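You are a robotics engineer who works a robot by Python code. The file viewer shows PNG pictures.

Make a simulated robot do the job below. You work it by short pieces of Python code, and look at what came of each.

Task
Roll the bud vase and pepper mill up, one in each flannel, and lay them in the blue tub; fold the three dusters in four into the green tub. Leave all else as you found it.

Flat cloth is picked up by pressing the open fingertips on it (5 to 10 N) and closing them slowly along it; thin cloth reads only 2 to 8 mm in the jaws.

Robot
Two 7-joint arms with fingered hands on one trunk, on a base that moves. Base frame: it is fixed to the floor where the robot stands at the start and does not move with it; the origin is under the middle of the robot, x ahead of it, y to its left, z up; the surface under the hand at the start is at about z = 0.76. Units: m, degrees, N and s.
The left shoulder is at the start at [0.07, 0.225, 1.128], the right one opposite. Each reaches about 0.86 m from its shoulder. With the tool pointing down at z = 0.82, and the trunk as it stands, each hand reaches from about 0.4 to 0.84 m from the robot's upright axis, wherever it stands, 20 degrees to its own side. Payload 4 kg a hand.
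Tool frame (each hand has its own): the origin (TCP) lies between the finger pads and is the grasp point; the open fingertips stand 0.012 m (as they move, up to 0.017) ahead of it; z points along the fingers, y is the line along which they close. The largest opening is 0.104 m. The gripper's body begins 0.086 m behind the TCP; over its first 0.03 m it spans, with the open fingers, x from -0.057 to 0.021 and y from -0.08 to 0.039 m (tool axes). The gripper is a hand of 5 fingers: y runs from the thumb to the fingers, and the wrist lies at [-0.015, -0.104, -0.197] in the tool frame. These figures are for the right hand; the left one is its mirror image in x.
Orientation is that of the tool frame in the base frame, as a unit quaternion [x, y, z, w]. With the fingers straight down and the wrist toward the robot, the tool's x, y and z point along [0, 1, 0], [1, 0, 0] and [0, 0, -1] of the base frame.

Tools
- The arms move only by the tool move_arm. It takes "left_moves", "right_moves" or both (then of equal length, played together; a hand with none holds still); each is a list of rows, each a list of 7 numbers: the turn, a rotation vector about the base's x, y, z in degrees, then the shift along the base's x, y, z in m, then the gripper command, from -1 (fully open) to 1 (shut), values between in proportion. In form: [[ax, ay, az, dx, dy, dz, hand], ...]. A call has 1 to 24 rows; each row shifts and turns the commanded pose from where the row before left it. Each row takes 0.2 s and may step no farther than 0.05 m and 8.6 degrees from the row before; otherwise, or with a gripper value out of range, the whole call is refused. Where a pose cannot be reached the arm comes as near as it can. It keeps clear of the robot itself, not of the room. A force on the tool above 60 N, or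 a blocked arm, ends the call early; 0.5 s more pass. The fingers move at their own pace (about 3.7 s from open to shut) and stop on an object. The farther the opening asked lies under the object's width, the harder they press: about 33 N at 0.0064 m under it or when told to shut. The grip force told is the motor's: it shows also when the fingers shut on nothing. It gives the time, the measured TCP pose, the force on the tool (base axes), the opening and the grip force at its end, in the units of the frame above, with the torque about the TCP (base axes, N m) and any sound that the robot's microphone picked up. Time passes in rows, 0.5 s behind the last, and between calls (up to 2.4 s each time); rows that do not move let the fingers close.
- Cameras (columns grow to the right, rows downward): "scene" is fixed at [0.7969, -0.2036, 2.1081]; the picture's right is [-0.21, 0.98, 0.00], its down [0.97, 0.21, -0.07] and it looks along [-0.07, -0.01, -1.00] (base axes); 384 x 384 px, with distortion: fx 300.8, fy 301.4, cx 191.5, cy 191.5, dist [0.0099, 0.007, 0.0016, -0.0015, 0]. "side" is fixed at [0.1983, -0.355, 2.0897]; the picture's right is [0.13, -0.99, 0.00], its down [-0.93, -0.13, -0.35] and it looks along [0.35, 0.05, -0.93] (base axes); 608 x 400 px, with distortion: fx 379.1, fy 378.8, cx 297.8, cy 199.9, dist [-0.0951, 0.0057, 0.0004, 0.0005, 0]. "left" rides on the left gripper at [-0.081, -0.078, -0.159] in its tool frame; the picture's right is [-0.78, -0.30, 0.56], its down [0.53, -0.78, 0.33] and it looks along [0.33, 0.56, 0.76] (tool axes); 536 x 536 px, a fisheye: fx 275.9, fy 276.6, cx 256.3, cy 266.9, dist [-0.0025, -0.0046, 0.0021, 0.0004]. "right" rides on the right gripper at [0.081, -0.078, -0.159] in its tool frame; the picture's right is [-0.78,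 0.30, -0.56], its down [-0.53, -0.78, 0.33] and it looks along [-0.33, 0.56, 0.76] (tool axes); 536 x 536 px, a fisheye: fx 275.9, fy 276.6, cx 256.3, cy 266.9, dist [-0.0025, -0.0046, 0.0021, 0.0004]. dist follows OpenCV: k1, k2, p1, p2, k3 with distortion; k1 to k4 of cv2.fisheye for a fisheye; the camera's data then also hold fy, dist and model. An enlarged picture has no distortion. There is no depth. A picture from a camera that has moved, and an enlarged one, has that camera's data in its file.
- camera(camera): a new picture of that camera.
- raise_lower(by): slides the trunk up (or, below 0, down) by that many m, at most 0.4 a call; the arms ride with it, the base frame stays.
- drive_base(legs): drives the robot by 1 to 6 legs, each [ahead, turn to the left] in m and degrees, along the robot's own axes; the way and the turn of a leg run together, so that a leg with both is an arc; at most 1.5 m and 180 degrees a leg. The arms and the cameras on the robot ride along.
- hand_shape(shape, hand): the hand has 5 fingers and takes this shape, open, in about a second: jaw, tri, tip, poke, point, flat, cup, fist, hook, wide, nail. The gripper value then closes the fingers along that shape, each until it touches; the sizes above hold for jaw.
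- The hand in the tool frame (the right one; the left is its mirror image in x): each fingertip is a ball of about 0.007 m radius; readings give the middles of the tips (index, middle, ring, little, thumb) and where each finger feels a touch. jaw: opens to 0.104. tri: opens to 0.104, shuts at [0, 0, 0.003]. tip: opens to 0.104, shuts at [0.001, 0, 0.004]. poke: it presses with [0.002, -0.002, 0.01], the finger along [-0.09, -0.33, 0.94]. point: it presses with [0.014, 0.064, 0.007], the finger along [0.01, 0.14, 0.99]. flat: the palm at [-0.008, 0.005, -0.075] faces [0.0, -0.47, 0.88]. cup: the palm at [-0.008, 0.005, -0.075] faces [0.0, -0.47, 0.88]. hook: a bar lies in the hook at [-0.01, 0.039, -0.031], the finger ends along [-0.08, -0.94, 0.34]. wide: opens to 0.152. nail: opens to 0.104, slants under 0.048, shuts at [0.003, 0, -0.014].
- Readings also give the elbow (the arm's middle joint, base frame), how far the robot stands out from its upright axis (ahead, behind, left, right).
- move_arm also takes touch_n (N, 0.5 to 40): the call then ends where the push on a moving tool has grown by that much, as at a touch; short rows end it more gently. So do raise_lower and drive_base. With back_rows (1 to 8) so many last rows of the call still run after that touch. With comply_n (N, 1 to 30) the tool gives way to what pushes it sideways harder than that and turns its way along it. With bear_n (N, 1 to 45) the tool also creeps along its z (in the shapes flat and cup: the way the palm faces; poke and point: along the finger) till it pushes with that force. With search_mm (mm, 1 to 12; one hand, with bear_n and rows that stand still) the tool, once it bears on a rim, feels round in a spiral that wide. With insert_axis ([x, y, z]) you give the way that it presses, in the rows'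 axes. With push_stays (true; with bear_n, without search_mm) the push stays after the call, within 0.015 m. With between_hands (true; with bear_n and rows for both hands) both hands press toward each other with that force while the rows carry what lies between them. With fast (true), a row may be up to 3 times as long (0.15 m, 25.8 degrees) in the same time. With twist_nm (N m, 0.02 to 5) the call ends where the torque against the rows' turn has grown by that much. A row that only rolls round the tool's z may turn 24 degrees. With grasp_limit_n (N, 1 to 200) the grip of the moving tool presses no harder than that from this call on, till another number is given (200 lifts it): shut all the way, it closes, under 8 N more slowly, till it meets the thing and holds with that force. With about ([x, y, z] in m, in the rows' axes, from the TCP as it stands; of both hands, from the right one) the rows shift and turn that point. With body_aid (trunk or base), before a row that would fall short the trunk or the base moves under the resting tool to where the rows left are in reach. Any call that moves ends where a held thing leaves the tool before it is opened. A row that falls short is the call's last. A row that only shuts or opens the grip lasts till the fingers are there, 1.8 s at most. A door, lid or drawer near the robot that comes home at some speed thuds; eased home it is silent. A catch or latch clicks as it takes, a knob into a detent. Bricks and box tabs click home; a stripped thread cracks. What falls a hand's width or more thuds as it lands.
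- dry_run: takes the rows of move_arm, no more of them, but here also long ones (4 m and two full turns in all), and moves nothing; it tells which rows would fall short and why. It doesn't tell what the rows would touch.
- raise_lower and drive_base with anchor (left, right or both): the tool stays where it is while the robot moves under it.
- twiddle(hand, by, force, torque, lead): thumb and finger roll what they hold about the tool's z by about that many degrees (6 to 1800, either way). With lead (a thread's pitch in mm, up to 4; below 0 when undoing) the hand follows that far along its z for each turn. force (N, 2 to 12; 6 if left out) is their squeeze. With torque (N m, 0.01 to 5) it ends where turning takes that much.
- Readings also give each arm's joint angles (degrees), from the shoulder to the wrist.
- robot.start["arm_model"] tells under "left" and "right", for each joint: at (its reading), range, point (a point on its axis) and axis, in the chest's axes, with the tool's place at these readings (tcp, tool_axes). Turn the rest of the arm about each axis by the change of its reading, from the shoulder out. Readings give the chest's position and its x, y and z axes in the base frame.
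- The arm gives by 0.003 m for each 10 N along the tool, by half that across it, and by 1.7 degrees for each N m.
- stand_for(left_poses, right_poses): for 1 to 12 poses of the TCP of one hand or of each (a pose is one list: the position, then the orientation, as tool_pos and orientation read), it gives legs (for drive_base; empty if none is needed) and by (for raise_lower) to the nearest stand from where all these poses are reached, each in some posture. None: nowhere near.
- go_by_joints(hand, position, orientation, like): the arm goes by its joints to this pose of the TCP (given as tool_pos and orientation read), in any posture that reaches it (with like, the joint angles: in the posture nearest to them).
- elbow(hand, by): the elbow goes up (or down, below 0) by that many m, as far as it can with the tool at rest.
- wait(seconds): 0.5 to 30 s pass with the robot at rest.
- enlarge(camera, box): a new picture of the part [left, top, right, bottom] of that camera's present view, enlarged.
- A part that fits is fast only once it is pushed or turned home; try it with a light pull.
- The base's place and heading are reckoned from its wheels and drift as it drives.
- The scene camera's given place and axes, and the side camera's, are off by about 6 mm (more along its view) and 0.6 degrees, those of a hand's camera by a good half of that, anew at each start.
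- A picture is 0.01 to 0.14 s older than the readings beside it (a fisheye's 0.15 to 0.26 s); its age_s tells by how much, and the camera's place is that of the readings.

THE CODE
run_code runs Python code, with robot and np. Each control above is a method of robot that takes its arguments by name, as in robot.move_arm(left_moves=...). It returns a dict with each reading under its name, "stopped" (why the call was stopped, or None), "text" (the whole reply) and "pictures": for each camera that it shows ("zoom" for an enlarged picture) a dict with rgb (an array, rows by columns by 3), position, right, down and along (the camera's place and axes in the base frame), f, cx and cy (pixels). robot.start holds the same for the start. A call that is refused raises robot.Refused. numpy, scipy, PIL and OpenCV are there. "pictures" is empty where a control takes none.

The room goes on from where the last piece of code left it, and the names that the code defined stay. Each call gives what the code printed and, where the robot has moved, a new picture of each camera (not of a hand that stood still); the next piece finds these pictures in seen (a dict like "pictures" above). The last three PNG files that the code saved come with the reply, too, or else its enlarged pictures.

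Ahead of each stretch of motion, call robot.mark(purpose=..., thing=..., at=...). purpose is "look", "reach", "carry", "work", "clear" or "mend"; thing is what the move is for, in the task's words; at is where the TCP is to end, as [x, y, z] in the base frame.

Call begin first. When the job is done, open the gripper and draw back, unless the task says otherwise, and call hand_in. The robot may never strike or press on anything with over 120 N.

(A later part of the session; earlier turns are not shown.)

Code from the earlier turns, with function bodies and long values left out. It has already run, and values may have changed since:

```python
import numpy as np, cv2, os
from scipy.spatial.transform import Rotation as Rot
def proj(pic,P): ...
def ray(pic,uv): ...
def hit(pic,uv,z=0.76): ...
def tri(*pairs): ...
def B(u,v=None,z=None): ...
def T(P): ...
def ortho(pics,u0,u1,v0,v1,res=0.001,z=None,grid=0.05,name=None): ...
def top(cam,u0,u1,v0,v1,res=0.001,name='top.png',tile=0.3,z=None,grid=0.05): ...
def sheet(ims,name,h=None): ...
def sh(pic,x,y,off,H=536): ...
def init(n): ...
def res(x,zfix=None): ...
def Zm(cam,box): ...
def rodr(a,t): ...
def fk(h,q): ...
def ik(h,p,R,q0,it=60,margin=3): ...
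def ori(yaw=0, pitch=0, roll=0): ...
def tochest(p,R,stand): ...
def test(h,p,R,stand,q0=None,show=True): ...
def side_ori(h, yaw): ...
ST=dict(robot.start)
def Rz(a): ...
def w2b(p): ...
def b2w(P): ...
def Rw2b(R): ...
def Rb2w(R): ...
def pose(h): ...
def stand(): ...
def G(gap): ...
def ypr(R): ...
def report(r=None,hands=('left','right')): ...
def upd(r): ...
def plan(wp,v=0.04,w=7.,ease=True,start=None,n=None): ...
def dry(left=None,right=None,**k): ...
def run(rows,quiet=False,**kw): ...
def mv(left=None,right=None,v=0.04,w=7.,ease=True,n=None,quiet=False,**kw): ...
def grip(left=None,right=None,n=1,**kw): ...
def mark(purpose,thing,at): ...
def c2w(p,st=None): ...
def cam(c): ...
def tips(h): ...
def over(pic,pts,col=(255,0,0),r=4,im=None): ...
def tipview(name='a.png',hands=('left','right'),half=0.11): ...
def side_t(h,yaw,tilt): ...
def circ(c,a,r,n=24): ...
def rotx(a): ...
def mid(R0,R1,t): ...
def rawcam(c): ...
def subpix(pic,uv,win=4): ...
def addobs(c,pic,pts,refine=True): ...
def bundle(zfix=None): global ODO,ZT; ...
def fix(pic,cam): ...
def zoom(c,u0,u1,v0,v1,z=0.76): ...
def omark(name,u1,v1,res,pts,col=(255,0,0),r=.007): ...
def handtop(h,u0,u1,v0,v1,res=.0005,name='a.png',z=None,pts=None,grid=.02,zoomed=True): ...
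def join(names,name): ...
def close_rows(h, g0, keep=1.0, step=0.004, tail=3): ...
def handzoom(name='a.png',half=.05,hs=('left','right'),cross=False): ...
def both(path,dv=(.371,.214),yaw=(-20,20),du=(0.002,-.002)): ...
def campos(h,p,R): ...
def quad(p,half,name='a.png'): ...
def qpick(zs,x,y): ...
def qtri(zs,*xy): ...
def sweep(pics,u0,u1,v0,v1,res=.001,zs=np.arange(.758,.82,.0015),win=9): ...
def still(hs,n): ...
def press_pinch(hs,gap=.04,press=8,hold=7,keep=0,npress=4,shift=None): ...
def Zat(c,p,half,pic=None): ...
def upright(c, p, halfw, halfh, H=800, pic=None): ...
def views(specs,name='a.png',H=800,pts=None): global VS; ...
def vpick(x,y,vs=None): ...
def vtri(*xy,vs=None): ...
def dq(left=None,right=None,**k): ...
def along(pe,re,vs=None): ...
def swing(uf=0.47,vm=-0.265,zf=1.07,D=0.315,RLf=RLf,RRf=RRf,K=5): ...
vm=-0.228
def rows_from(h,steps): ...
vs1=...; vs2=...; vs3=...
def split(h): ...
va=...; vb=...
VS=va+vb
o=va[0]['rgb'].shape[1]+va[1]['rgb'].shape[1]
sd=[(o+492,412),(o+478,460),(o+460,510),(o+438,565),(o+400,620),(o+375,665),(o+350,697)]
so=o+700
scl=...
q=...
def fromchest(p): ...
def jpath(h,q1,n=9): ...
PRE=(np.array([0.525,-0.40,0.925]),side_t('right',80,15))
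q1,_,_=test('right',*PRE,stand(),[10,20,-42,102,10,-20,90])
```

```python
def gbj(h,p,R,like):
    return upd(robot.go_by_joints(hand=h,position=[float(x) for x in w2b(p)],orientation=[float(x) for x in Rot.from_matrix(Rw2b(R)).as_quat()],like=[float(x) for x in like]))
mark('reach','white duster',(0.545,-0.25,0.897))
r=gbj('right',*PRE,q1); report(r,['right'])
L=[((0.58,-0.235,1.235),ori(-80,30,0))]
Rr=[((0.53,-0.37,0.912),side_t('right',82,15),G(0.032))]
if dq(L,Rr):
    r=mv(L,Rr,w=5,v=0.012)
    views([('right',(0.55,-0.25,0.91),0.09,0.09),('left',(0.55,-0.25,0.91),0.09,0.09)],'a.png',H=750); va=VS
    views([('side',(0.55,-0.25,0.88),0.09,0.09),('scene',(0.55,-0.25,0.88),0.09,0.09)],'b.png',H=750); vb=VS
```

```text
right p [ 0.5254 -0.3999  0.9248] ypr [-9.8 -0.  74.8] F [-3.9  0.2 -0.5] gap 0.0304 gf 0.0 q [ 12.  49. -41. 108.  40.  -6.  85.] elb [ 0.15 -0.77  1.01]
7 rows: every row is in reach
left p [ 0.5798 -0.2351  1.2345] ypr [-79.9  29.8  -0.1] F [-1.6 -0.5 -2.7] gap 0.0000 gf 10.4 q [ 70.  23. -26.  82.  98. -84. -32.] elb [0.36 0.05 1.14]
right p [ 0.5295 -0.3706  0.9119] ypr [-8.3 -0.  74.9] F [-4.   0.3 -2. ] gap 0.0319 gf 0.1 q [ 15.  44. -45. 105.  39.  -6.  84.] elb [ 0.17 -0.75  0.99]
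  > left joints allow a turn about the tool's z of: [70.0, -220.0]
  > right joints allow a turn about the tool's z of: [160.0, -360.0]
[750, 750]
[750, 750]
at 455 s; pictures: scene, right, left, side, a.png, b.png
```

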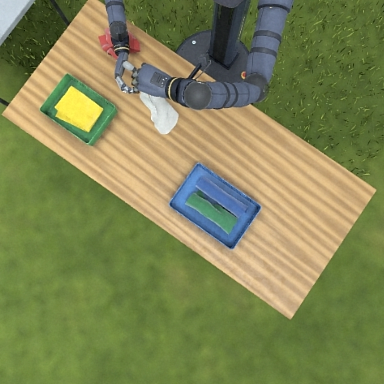

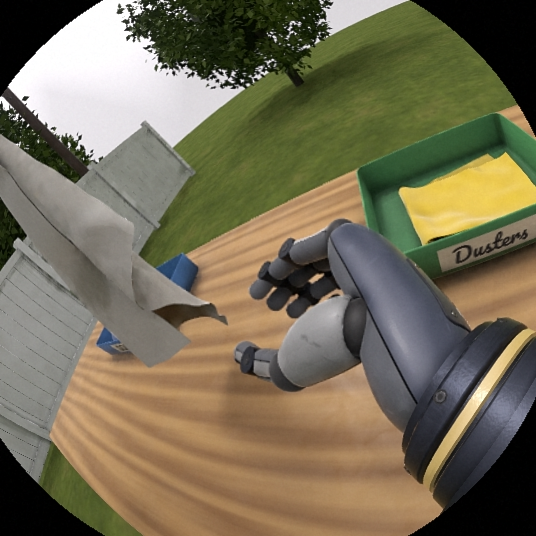

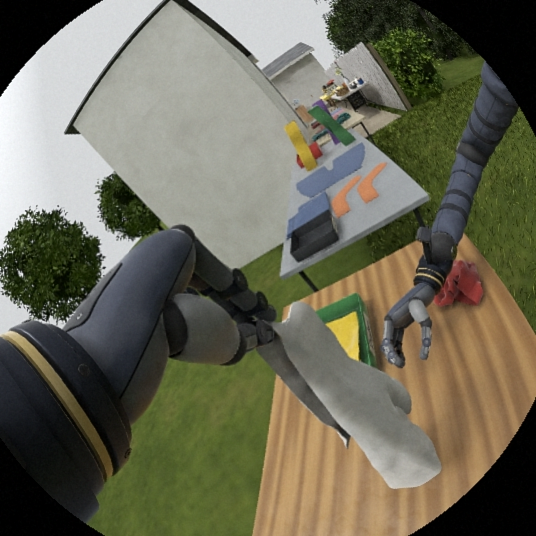

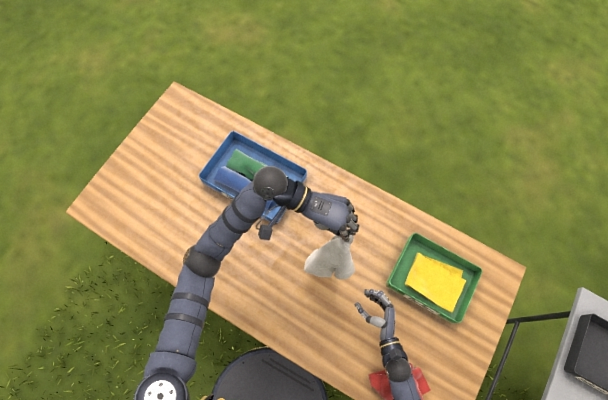

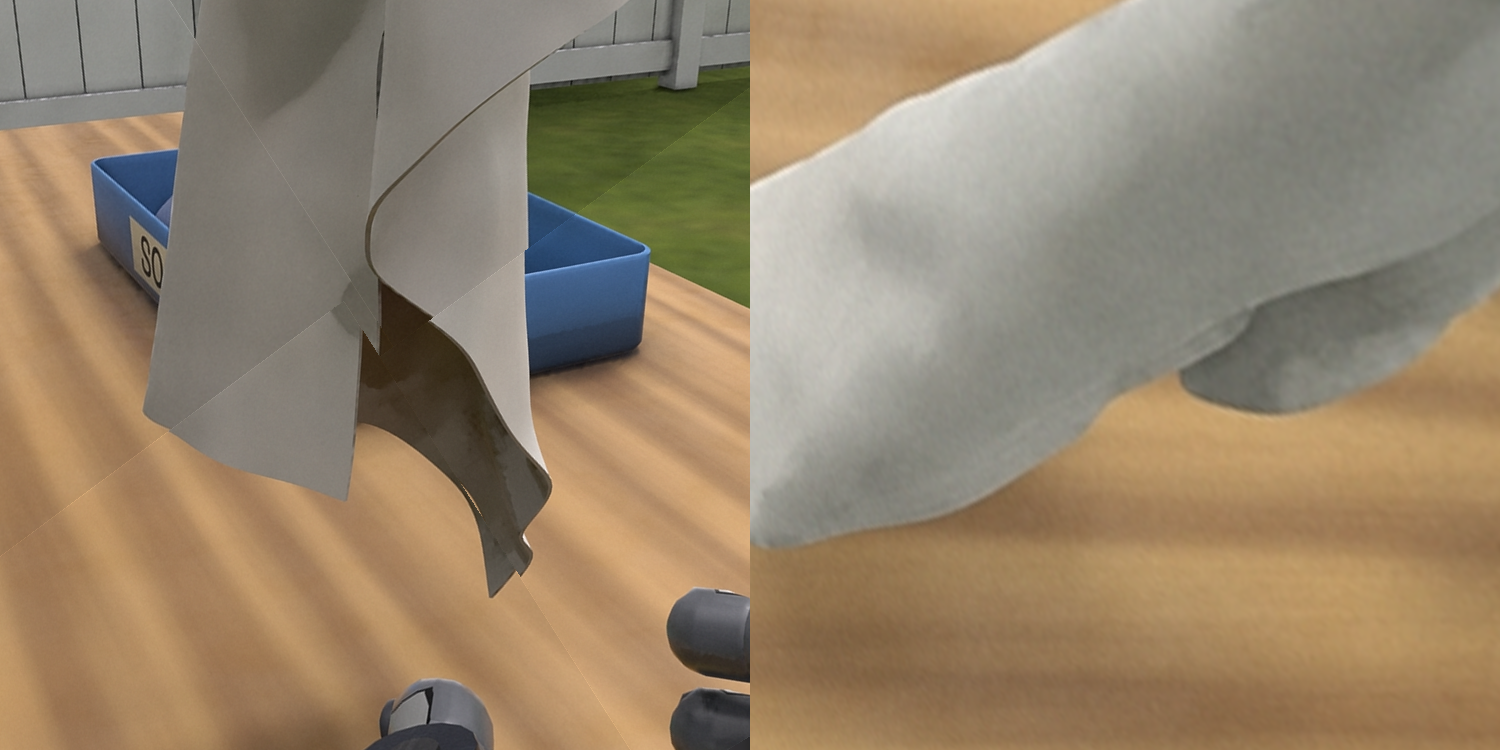

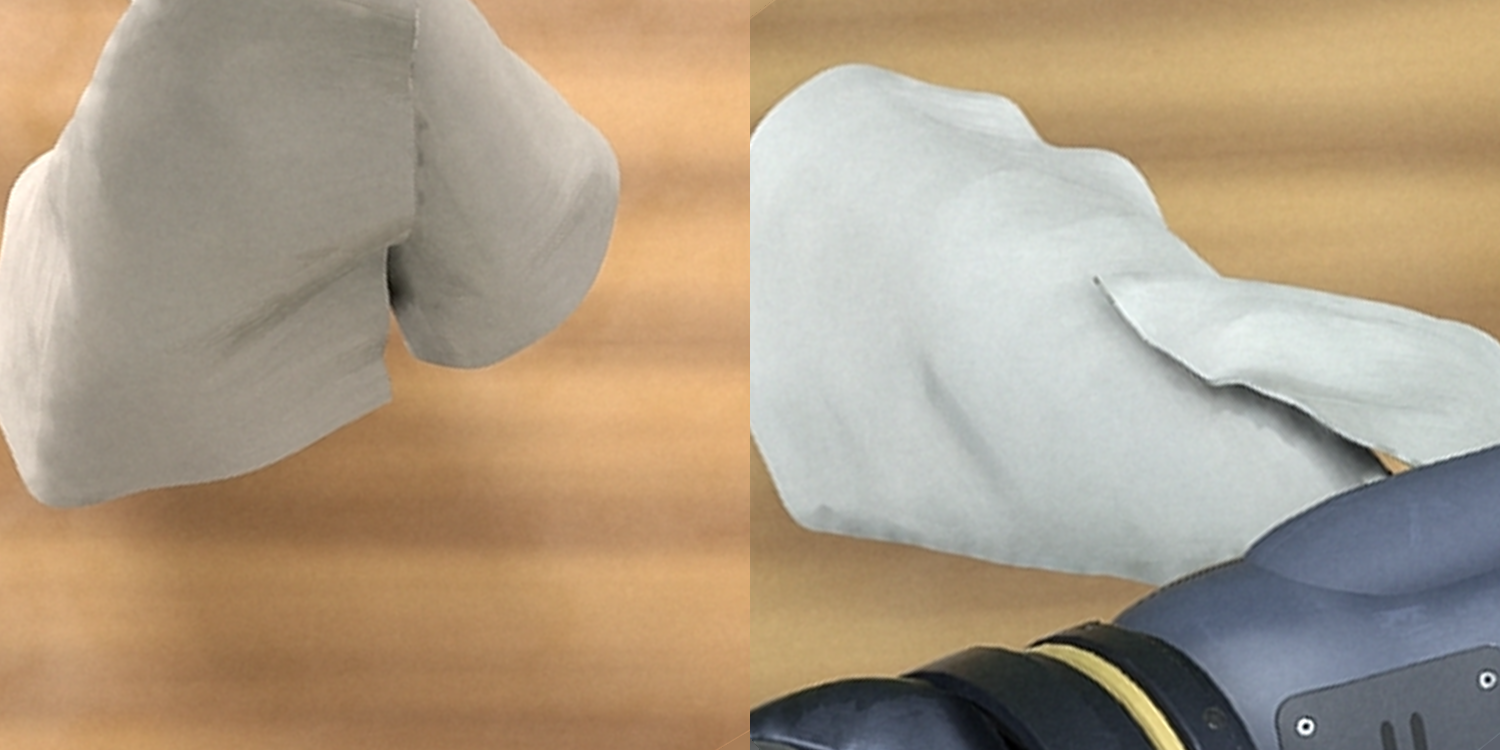

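```python
views([('right',(0.55,-0.25,0.90),0.07,0.07),('side',(0.55,-0.25,0.89),0.07,0.07)],'a.png',H=750); va=VS
```

```text
[750, 750]
at 455 s; pictures: a.png
```

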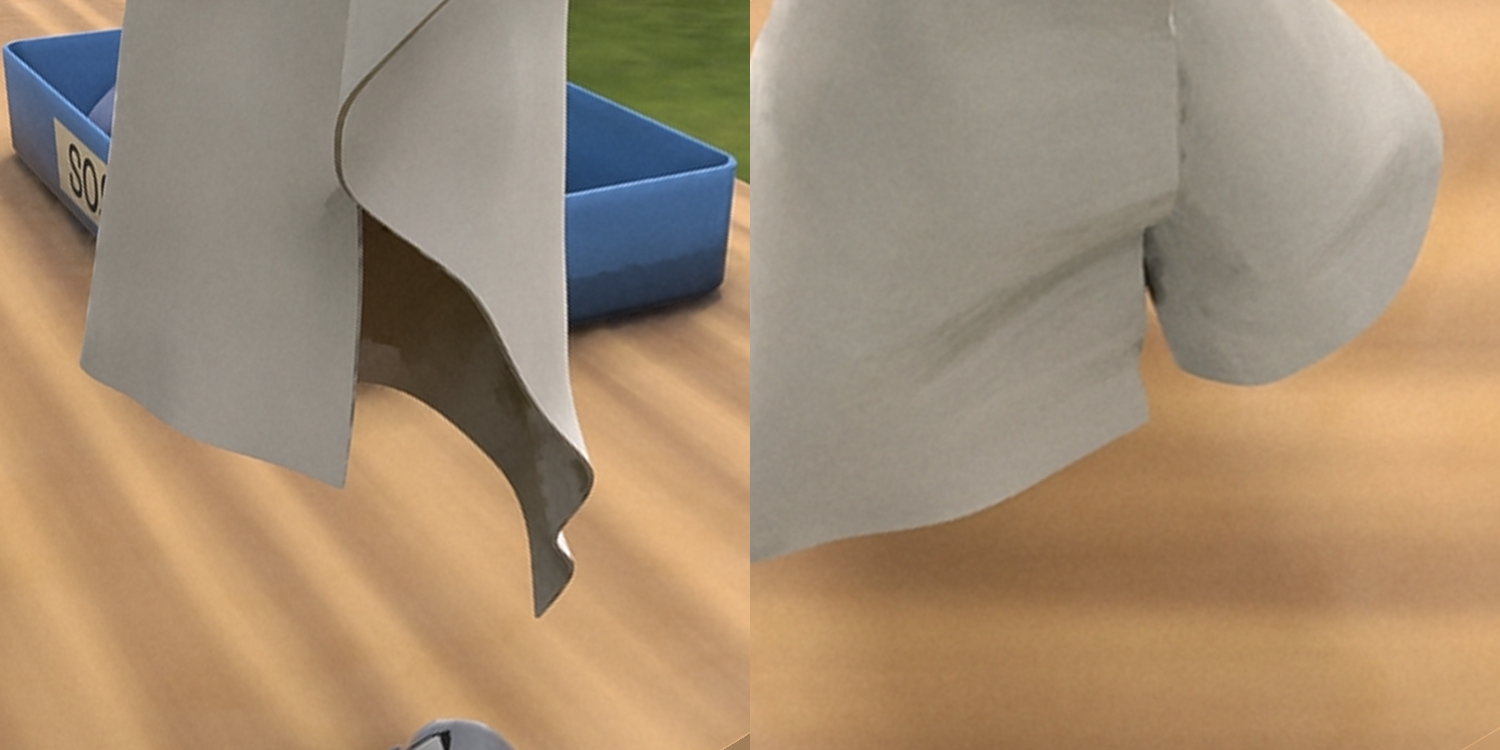

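```python
C1=vtri((344,488),(1149,421))
print('bottom'); Pb=along([(344,488),(300,474),(250,457),(200,442),(140,405)],[(1149,421),(1100,446),(1050,475),(1000,502),(950,522),(880,535),(800,545),(752,560)])
print('long'); Pl=along([(352,420),(357,350),(360,280)],[(1149,421),(1146,395),(1137,368),(1145,330),(1143,260),(1146,228)])
p,R=pose('right'); print(np.round(R,2))
print(ST['right_fingertips'])
```

```text
[ 0.5423 -0.2543  0.88  ] [0.0008 0.0008]
bottom
(344, 488) [ 0.5422 -0.2529  0.8791] [0.0001 0.0001]
(300, 474) [ 0.5373 -0.2436  0.8786] [0.0002 0.0002]
(250, 457) [ 0.5312 -0.2326  0.8783] [0.0001 0.0001]
(200, 442) [ 0.5255 -0.2198  0.8767] [0.0001 0.0001]
(140, 405) [ 0.521  -0.1958  0.875 ] [0.0001 0.0001]
long
(352, 420) [ 0.5432 -0.2543  0.894 ] [0.0001 0.0001]
(357, 350) [ 0.5447 -0.2534  0.9076] [0.0001 0.0001]
(360, 280) [ 0.5459 -0.2525  0.9208] [0. 0.]
[[ 0.04  0.99  0.14]
 [ 0.26 -0.14  0.96]
 [ 0.97 -0.   -0.26]]
[[0.0061, 0.0232, 0.0039], [-0.0109, 0.0231, 0.0037], [-0.0275, 0.0236, 0.0002], [-0.0418, 0.0252, -0.0118], [-0.0003, -0.0245, 0.0028]]
at 455 s; pictures: none, as the robot has not moved
```

```python
Rt=side_t('right',91,10)
Rr=[((0.5355,-0.295,0.904),Rt),((0.535,-0.2405,0.898),Rt)]
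if dq(right=Rr):
    mark('reach','white duster',Rr[-1][0])
    r=mv(right=Rr,v=0.016)
    print(tips('right'))
    views([('right',(0.535,-0.24,0.90),0.05,0.05),('side',(0.535,-0.24,0.89),0.06,0.06)],'a.png',H=650); va=VS
```

```text
5 rows: every row is in reach
right p [ 0.5355 -0.2398  0.8982] ypr [ 1.   0.2 80.3] F [-4.  -0.9 -0.7] gap 0.0319 gf 0.0 q [ 30.  30. -63.  91.  42.   0.  82.] elb [ 0.24 -0.68  0.98]
  > right joints allow a turn about the tool's z of: [180.0, -110.0]
[[ 0.5586 -0.2345  0.9036]
 [ 0.5586 -0.2376  0.8869]
 [ 0.5592 -0.2438  0.8711]
 [ 0.5611 -0.2581  0.8591]
 [ 0.5109 -0.2375  0.8973]]
[650, 650]
at 458 s; pictures: scene, right, side, a.png
```

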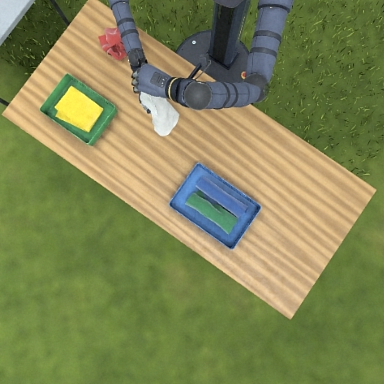

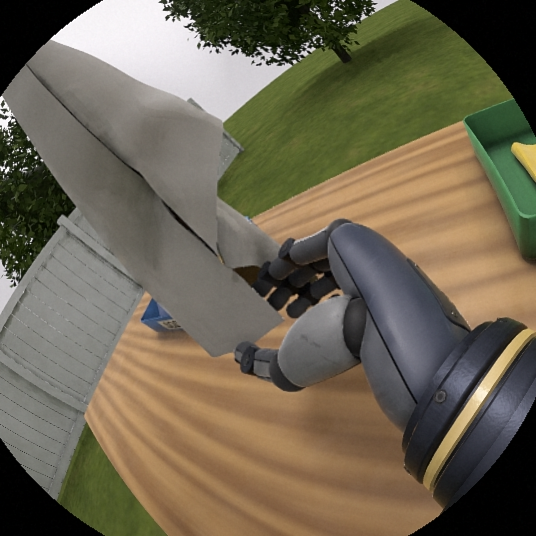

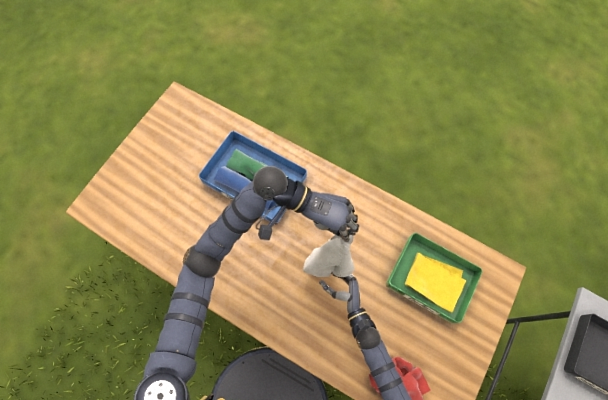

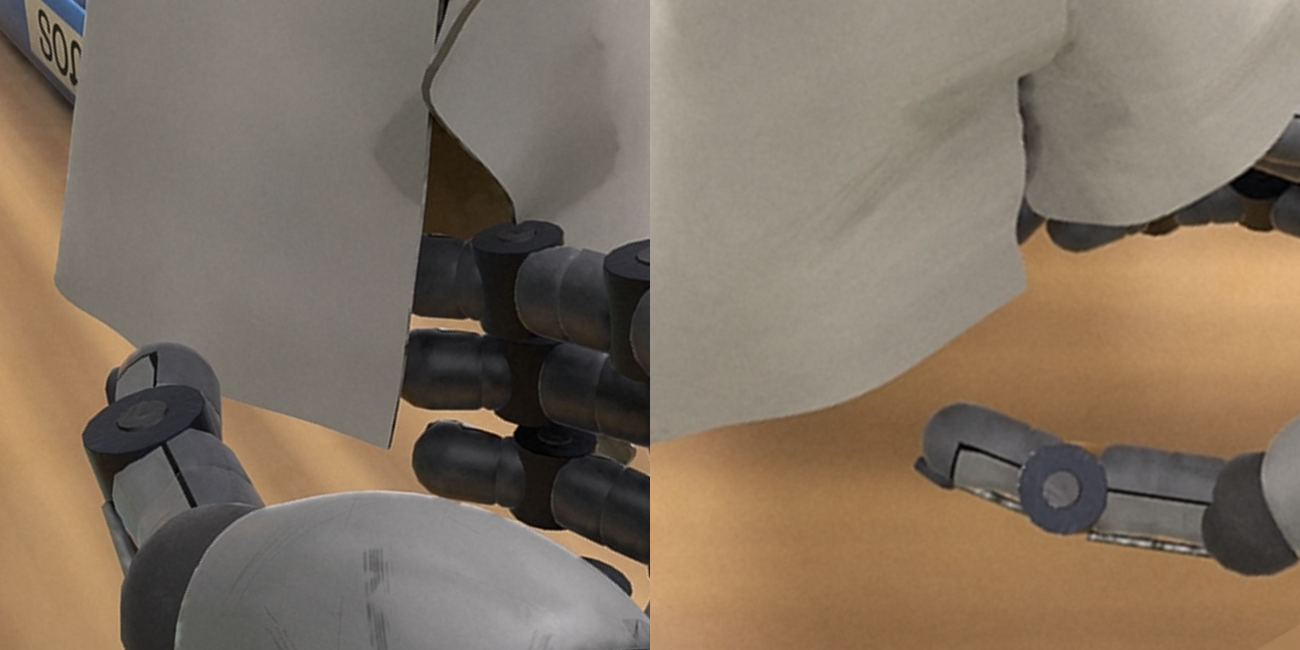

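```python
C1=vtri((389,447),(1027,287)); p,R=pose('right'); print('corner in tool',np.round(R.T@(C1-p),4))
rows=close_rows('right',0.032,keep=0,step=.004)
r=run({'right':rows},grasp_limit_n=10)
print(ST['right_fingertips'])
views([('right',(0.535,-0.24,0.90),0.05,0.05),('side',(0.535,-0.24,0.89),0.06,0.06)],'a.png',H=650); va=VS
```

```text
[ 0.5429 -0.2492  0.8797] [0.0011 0.0011]
corner in tool [-0.0199  0.0073 -0.0063]
right p [ 0.535  -0.2393  0.8981] ypr [ 1.   0.2 80.3] F [-3.9 -0.6 -0.3] gap 0.0000 gf 10.1 q [ 30.  30. -62.  91.  42.   0.  82.] elb [ 0.24 -0.68  0.97]
  > right joints allow a turn about the tool's z of: [180.0, -110.0]
[[0.006, 0.004, 0.0042], [-0.0122, 0.0008, 0.005], [-0.0277, -0.0002, 0.0006], [-0.0419, 0.0023, -0.0117], [-0.0001, -0.0058, 0.004]]
[650, 650]
at 462 s; pictures: scene, right, side, a.png
```

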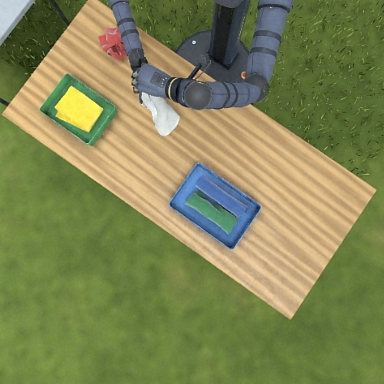

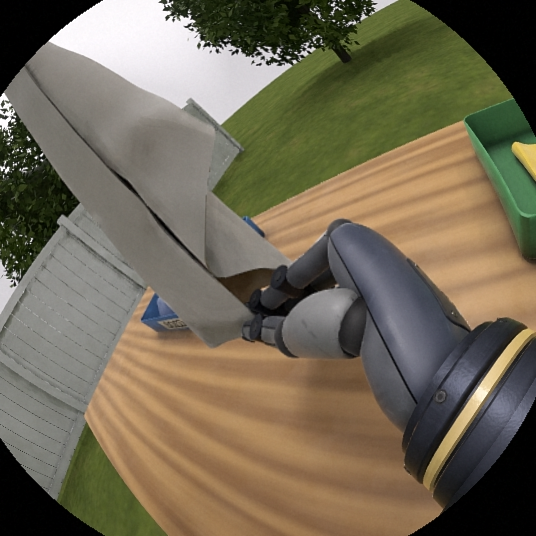

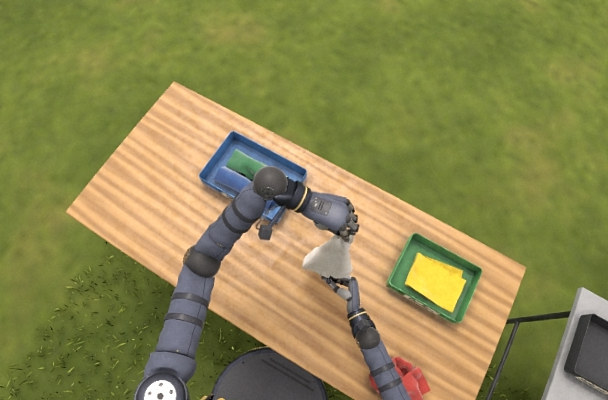

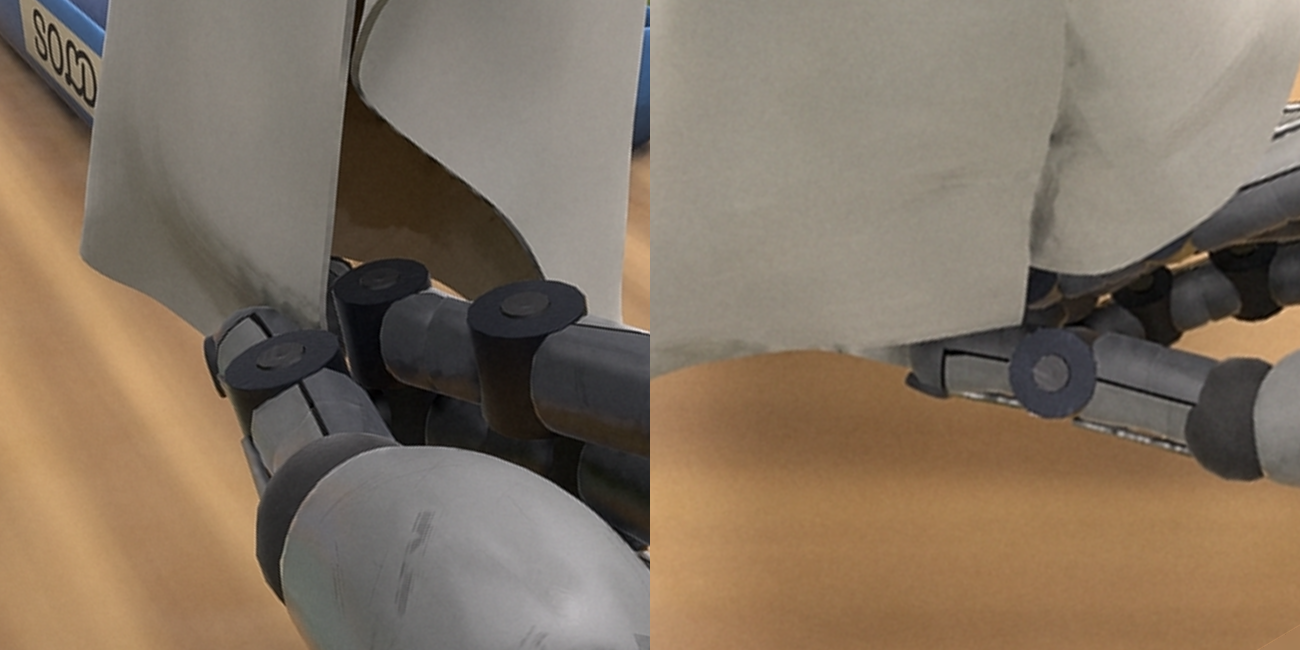

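```python
def swing2(holder,uf=0.62,vm=-0.228,zf=1.05,D=0.34,RLf=ori(0,6),RRf=ori(0,6),K=6,Dmid=0.32):
    pL,RL=pose('left'); pR,RR=pose('right')
    d0=pL-pR; D0=np.linalg.norm(d0); d1=np.array([0,1.,0]); d0/=D0
    ang=np.arccos(d0@d1); m0=(pL+pR)/2; zh=(pL if holder=='left' else pR)[2]
    Ls=[];Rs=[]
    for k in range(1,K+1):
        t=k/K; d=(np.sin((1-t)*ang)*d0+np.sin(t*ang)*d1)/np.sin(ang); Dk=np.interp(t,[0,.25,.7,1],[D0,Dmid,Dmid,D])
        m=m0+(np.array([uf,vm,0])-m0)*t
        zA=zh+(zf-zh)*max(0,(t-0.4)/0.6)**1.3
        a=m-d*Dk/2; b=m+d*Dk/2
        dz=zA-(b[2] if holder=='left' else a[2]); a[2]+=dz; b[2]+=dz
        Ls.append((b,mid(RL,RLf,t))); Rs.append((a,mid(RR,RRf,t)))
    return Ls,Rs
def chk(Ls,Rs):
    qL=ST['left_joint angles']; qR=ST['right_joint angles']
    for l,r in zip(Ls,Rs):
        qL,eL,mL=test('left',l[0],l[1],stand(),qL,show=False); qR,eR,mR=test('right',r[0],r[1],stand(),qR,show=False)
        t=l[0]-r[0]; t/=np.linalg.norm(t); a=l[1][:,1]-t*(l[1][:,1]@t); b=r[1][:,1]-t*(r[1][:,1]@t)
        tw=np.degrees(np.arctan2(np.cross(a,b)@t,a@b))
        print(np.round(l[0],2),np.round(r[0],2),'twist %.0f'%tw,'cam %.2f'%np.linalg.norm(campos('left',*l[:2])-campos('right',*r[:2])),'edge in tools',np.round(l[1].T@-t,1),np.round(r[1].T@t,1),'err %.3f %.3f'%(eL,eR),np.round(qR))
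Ls,Rs=swing2('left'); chk(Ls,Rs); dq(Ls,Rs)
```

```text
[ 0.59 -0.19  1.23] [ 0.55 -0.28  0.92] twist 69 cam 0.42 edge in tools [-0.2 -0.2  1. ] [ 1.   0.1 -0.1] err 0.000 0.000 [ 28.  34. -52. 101.  43. -20.  75.]
[ 0.6  -0.15  1.23] [ 0.56 -0.32  0.96] twist 54 cam 0.39 edge in tools [-0.3 -0.   0.9] [ 1.   0.1 -0.1] err 0.000 0.000 [ 33.  37. -47. 109.  41. -40.  74.]
[ 0.6  -0.12  1.22] [ 0.57 -0.35  0.99] twist 37 cam 0.35 edge in tools [-0.6  0.1  0.8] [ 1.   0.1 -0.1] err 0.000 0.000 [ 43.  39. -49. 112.  42. -56.  73.]
[ 0.61 -0.09  1.17] [ 0.59 -0.37  1.01] twist 21 cam 0.29 edge in tools [-0.8  0.2  0.6] [ 1.   0.1 -0. ] err 0.000 0.000 [ 56.  40. -56. 111.  42. -67.  72.]
[ 0.62 -0.07  1.11] [ 0.6  -0.39  1.03] twist 8 cam 0.24 edge in tools [-0.9  0.1  0.3] [ 1.  0. -0.] err 0.000 0.000 [ 70.  39. -69. 108.  44. -75.  72.]
[ 0.62 -0.06  1.05] [ 0.62 -0.4   1.05] twist 0 cam 0.18 edge in tools [-1.  0.  0.] [ 1. -0. -0.] err 0.000 0.000 [ 85.  35. -82. 103.  47. -81.  71.]
14 rows: every row is in reach
at 462 s; pictures: scene, side
```

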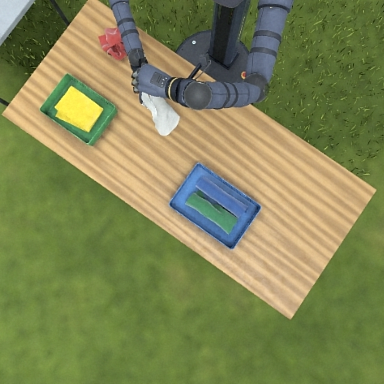

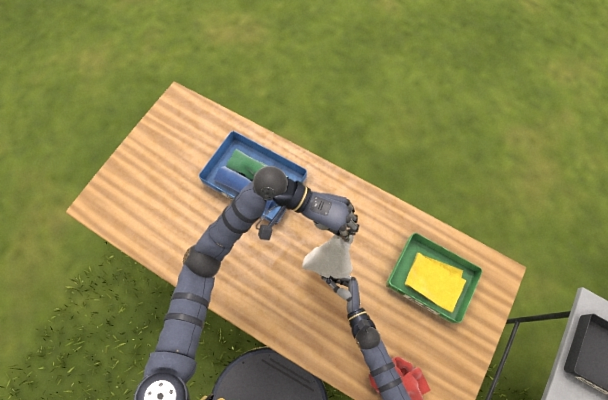

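```python
Ls,Rs=swing2('left',uf=0.615,zf=1.05,D=0.338)
for k,dz in enumerate([0.005,0.015,0.025,0.03,0.018,0]):
    Ls[k][0][2]+=dz; Rs[k][0][2]+=dz
if dq(Ls,Rs):
    mark('work','white duster',Rs[-1][0])
    r=mv(Ls,Rs,v=0.025,w=5)
```

```text
14 rows: every row is in reach
left p [ 0.6151 -0.0591  1.0508] ypr [-0.2  6.  -0.3] F [-4.5 -1.2 -0.6] gap 0.0000 gf 10.2 q [ 56.  43. -42. 105.  42. -84.  39.] elb [0.28 0.14 1.1 ]
right p [ 0.6151 -0.3975  1.0504] ypr [-0.  6. -0.] F [ 1.5  0.8 -0.9] gap 0.0000 gf 10.3 q [ 74.  33. -68. 104.  40. -88.  65.] elb [ 0.37 -0.69  1.16]
  > left joints allow a turn about the tool's z of: [180.0, -150.0]
  > right joints allow a turn about the tool's z of: [130.0, -200.0]
at 467 s; pictures: scene, right, left, side
```

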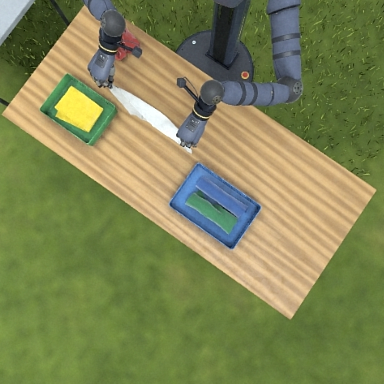

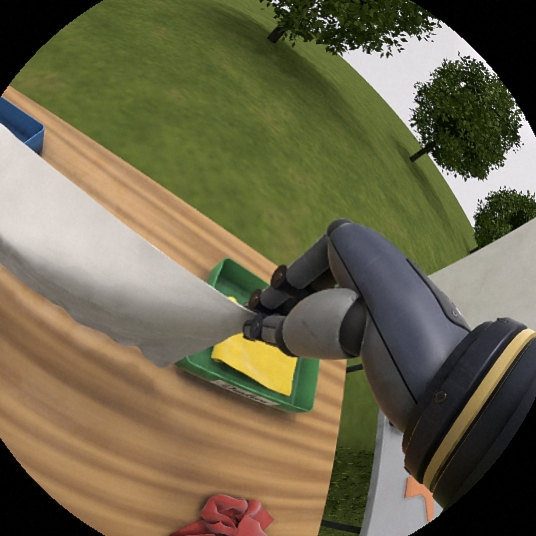

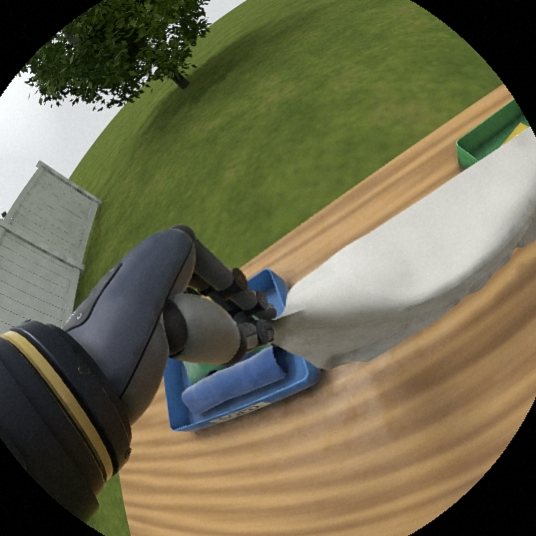

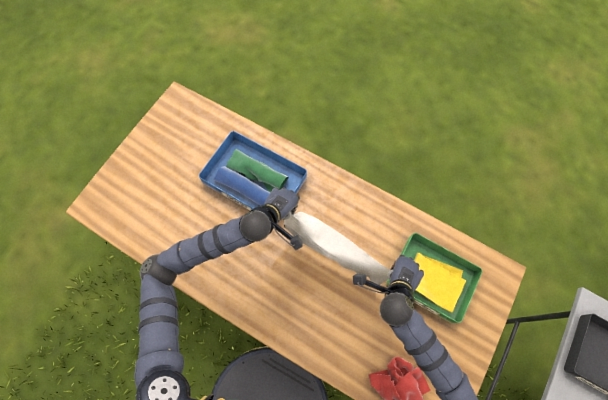

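```python
def hanglook(u,vm=-0.228):
    global vs1,vs2,vs3
    views([('scene',(u,vm,0.87),0.3,0.12)],'a.png',H=450); vs1=VS
    views([('side',(u,vm,0.92),0.3,0.12)],'b.png',H=450); vs2=VS
    views([('left',(u,vm+0.11,0.9),0.15,0.14),('right',(u,vm-0.11,0.9),0.15,0.14)],'c.png',H=600); vs3=VS
hanglook(0.615)
```

```text
[1125]
[1125]
[642, 642]
at 468 s; pictures: a.png, b.png, c.png
```

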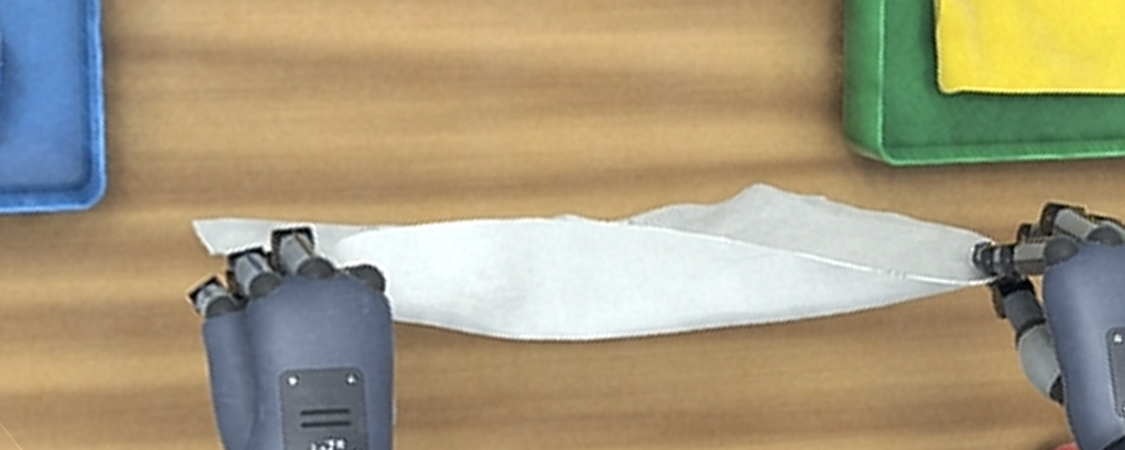

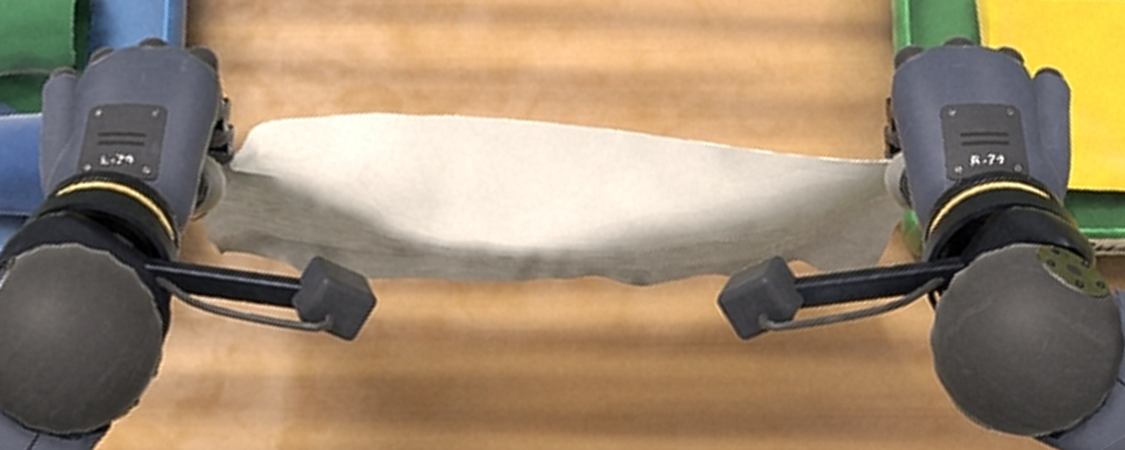

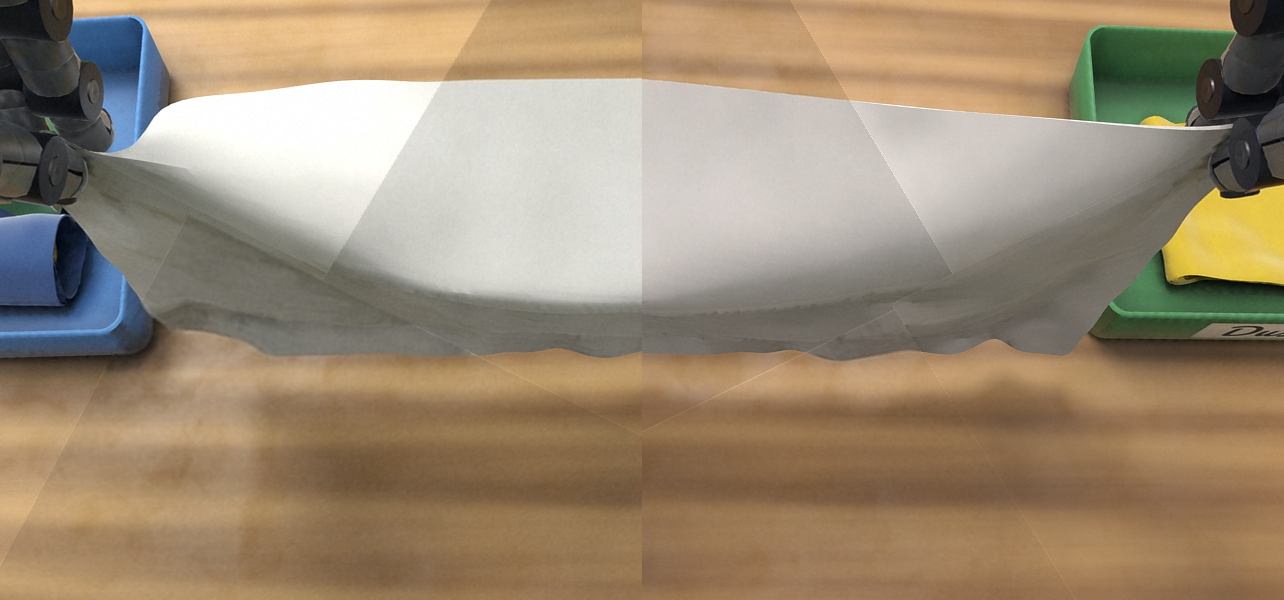

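```python
def atz(v,xy,z):
    d=ray(v,np.array(xy,float)); o=v['position']; return np.round(T(o+d*(z-o[2])/d[2]),3)
for z in (0.80,0.83,0.86):
    print(z,'L',atz(vs1[0],(192,220),z),'R',atz(vs1[0],(757,185),z),atz(vs1[0],(825,197),z),'rightcam',atz(vs3[1],(1070-642,355),z),'side',atz(vs2[0],(878,263),z))
VS=[vs1[0],vs2[0]]
sc=[(340,238),(380,228),(450,222),(530,219),(620,222),(700,234),(800,254),(900,274),(985,281)]
sd=[(260,123),(320,116),(400,113),(500,118),(600,127),(700,141),(800,154),(880,160)]
P=along([(x+1125,y) for x,y in sd],sc)
Q=np.vstack([pose('left')[0],P,pose('right')[0]]); print('len',np.linalg.norm(np.diff(Q,axis=0),axis=1).sum())
views([('scene',(0.63,-0.38,0.83),0.08,0.05),('right',(0.62,-0.39,0.83),0.08,0.06)],'a.png',H=500)
```

```text
0.8 L [ 0.615 -0.04   0.8  ] R [ 0.622 -0.364  0.8  ] [ 0.613 -0.406  0.8  ] rightcam [ 0.613 -0.412  0.8  ] side [ 0.621 -0.41   0.8  ]
0.83 L [ 0.619 -0.036  0.83 ] R [ 0.626 -0.353  0.83 ] [ 0.618 -0.394  0.83 ] rightcam [ 0.606 -0.405  0.83 ] side [ 0.614 -0.406  0.83 ]
0.86 L [ 0.624 -0.033  0.86 ] R [ 0.631 -0.342  0.86 ] [ 0.623 -0.382  0.86 ] rightcam [ 0.599 -0.397  0.86 ] side [ 0.607 -0.403  0.86 ]
(1385, 123) [ 0.6393 -0.0823  1.03  ] [0.0001 0.0001]
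(1445, 116) [ 0.6429 -0.112   1.0301] [0.0005 0.0005]
(1525, 113) [ 0.6439 -0.1509  1.0301] [0. 0.]
(1625, 118) [ 0.6414 -0.2     1.0293] [0.0001 0.0001]
(1725, 127) [ 0.6343 -0.249   1.0366] [0.0001 0.0001]
(1825, 141) [ 0.6243 -0.2966  1.0446] [0.0004 0.0004]
(1925, 154) [ 0.6143 -0.3433  1.0553] [0.0005 0.0005]
(2005, 160) [ 0.6101 -0.3808  1.0599] [0.0001 0.0001]
len 0.3636071294152385
[799, 666]
at 468 s; pictures: a.png
```

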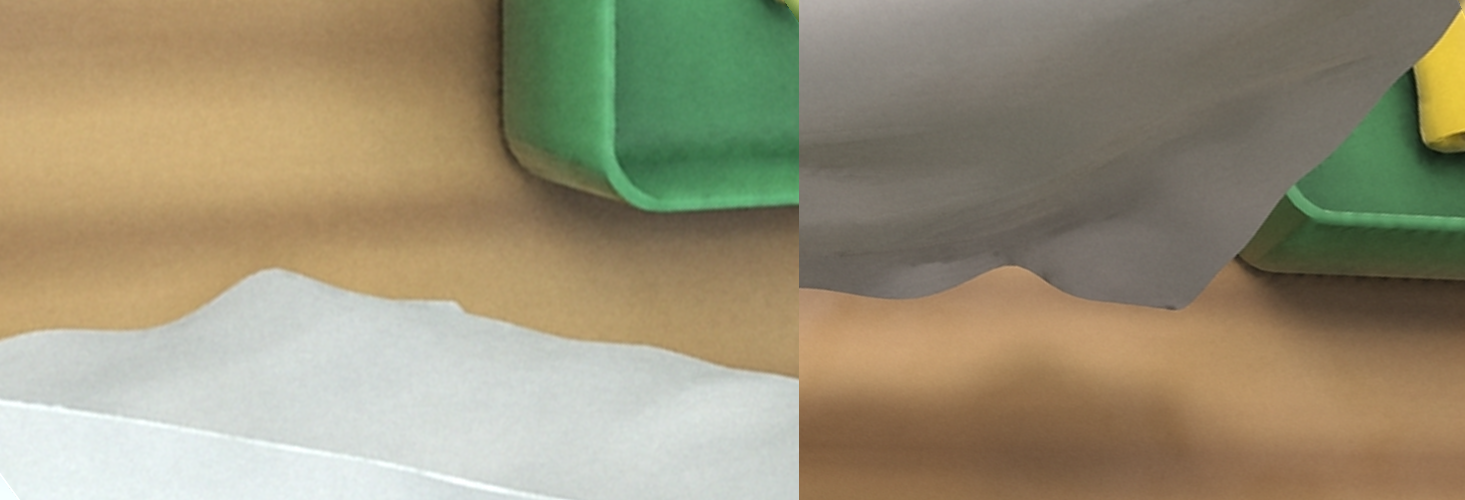

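```python
D=0.343
path=[(0.592,1.015,6),(0.545,0.987,10),(0.495,0.957,14),(0.45,0.917,16),(0.415,0.875,16)]
Ls=[((u,vm+D/2,z-0.008),ori(0,pt)) for u,z,pt in path]; Rs=[((u,vm-D/2,z+0.004),ori(0,pt)) for u,z,pt in path]
if dq(Ls,Rs):
    mark('work','white duster',Rs[-1][0])
    r=mv(Ls,Rs,v=0.017,w=6)
    top('side',0.33,0.68,-0.52,0.05,res=0.0006,name='a.png')
    top('scene',0.33,0.68,-0.52,0.05,res=0.0006,name='b.png')
```

```text
9 rows: every row is in reach
left p [ 0.4142 -0.0564  0.8665] ypr [-0.2 16.1  0.4] F [-2.1 -0.8 -0.5] gap 0.0000 gf 9.4 q [  4.  65. -46. 136.  -8. -61.  75.] elb [0.09 0.21 1.08]
right p [ 0.4142 -0.3995  0.8785] ypr [-0.  15.7  0.2] F [ 1.   1.3 -1.4] gap 0.0000 gf 10.5 q [ 47.  40. -93. 135.  -8. -96.  93.] elb [ 0.28 -0.72  1.05]
  > left joints allow a turn about the tool's z of: [50.0, -100.0]
  > right joints allow a turn about the tool's z of: [70.0, -100.0]
at 472 s; pictures: scene, right, left, side, a.png, b.png
```

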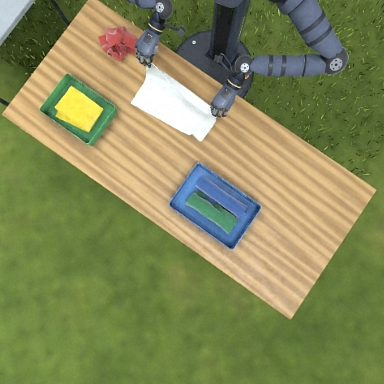

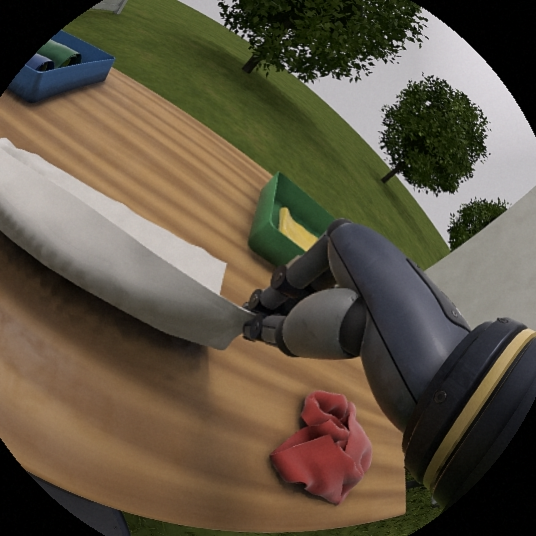

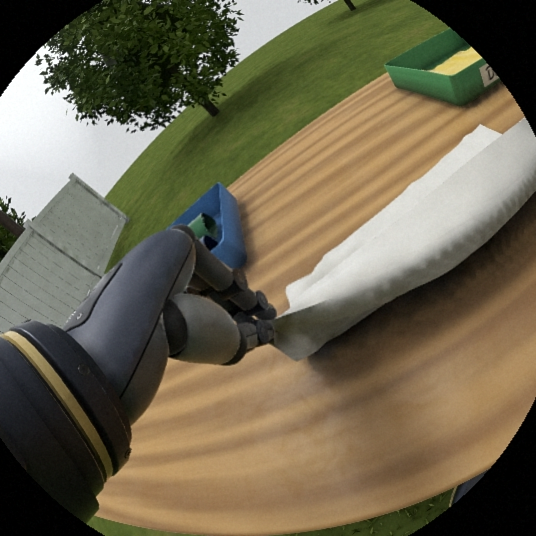

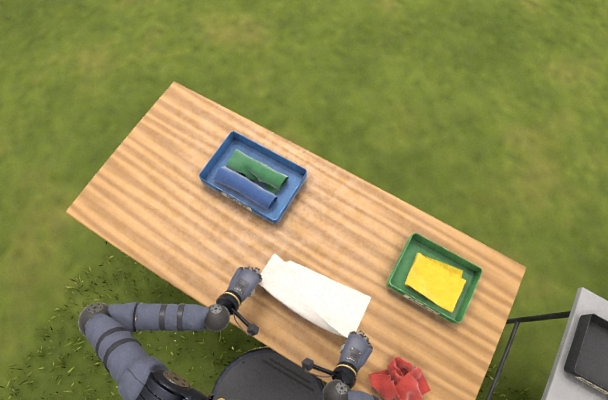

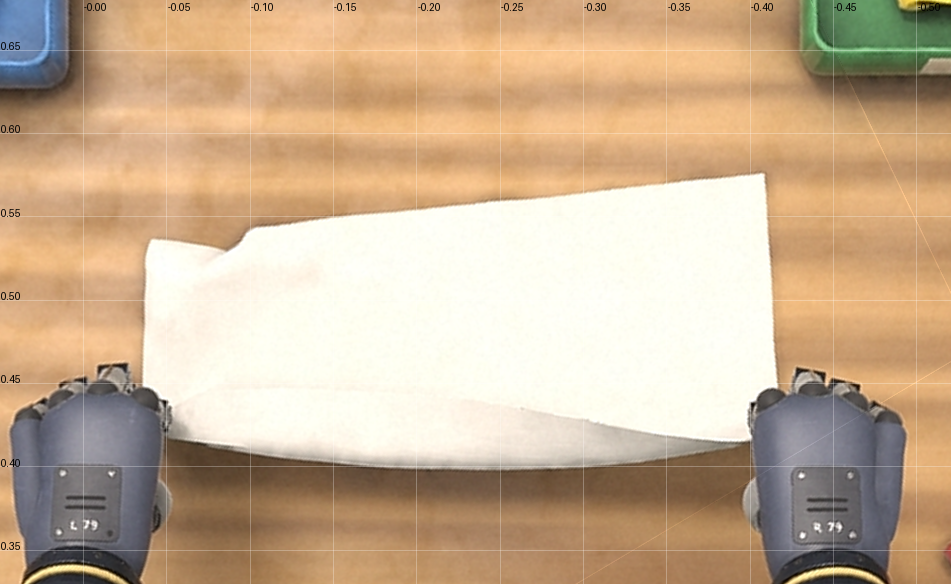

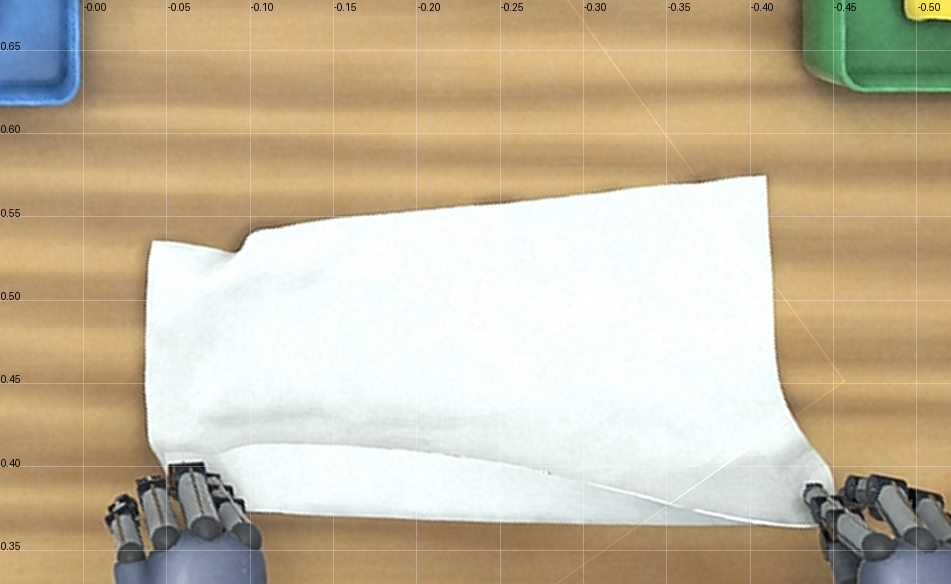

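```python
Lp=[(0.413,-0.056,0.846,8,2),(0.437,-0.054,0.822,-2,4),(0.462,-0.052,0.803,-10,6),(0.474,-0.051,0.790,-14,6)]
Rp=[(0.452,-0.397,0.866,6,2),(0.50,-0.3925,0.842,-6,4),(0.534,-0.391,0.812,-16,6),(0.547,-0.391,0.790,-22,6)]
Ls=[((u,v,z),ori(y,pt)) for u,v,z,pt,y in Lp]; Rs=[((u,v,z),ori(y,pt)) for u,v,z,pt,y in Rp]
print([round(float(np.linalg.norm(np.array(l[0])-r_[0])),4) for l,r_ in zip(Ls,Rs)])
if dq(Ls,Rs):
    mark('work','white duster',Rs[-1][0])
    r=mv(Ls,Rs,v=0.016,w=5)
    top('side',0.36,0.64,-0.50,0.05,res=0.0006,name='a.png')
    top('scene',0.36,0.64,-0.50,0.05,res=0.0006,name='b.png')
    views([('left',(0.485,-0.075,0.77),0.09,0.07),('right',(0.53,-0.37,0.77),0.09,0.07)],'c.png',H=500)
```

```text
[0.3438, 0.3449, 0.3467, 0.3477]
7 rows: every row is in reach
left p [ 0.474  -0.0518  0.7898] ypr [  6.1 -14.   -0.2] F [-1.7  1.7  1.7] gap 0.0000 gf 9.9 q [ 27.  48. -50. 106.  34. -73.  52.] elb [0.18 0.16 1.03]
right p [ 0.547  -0.3908  0.7898] ypr [  6.  -21.7  -0. ] F [-0.2 -0.4 -0.9] gap 0.0000 gf 10.2 q [ 59.  27. -82.  83.  51. -71.  55.] elb [ 0.35 -0.66  1.07]
  > left joints allow a turn about the tool's z of: [200.0, -130.0]
  > right joints allow a turn about the tool's z of: [90.0, -100.0]
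[642, 642]
at 475 s; pictures: scene, right, left, side, a.png, b.png, c.png
```

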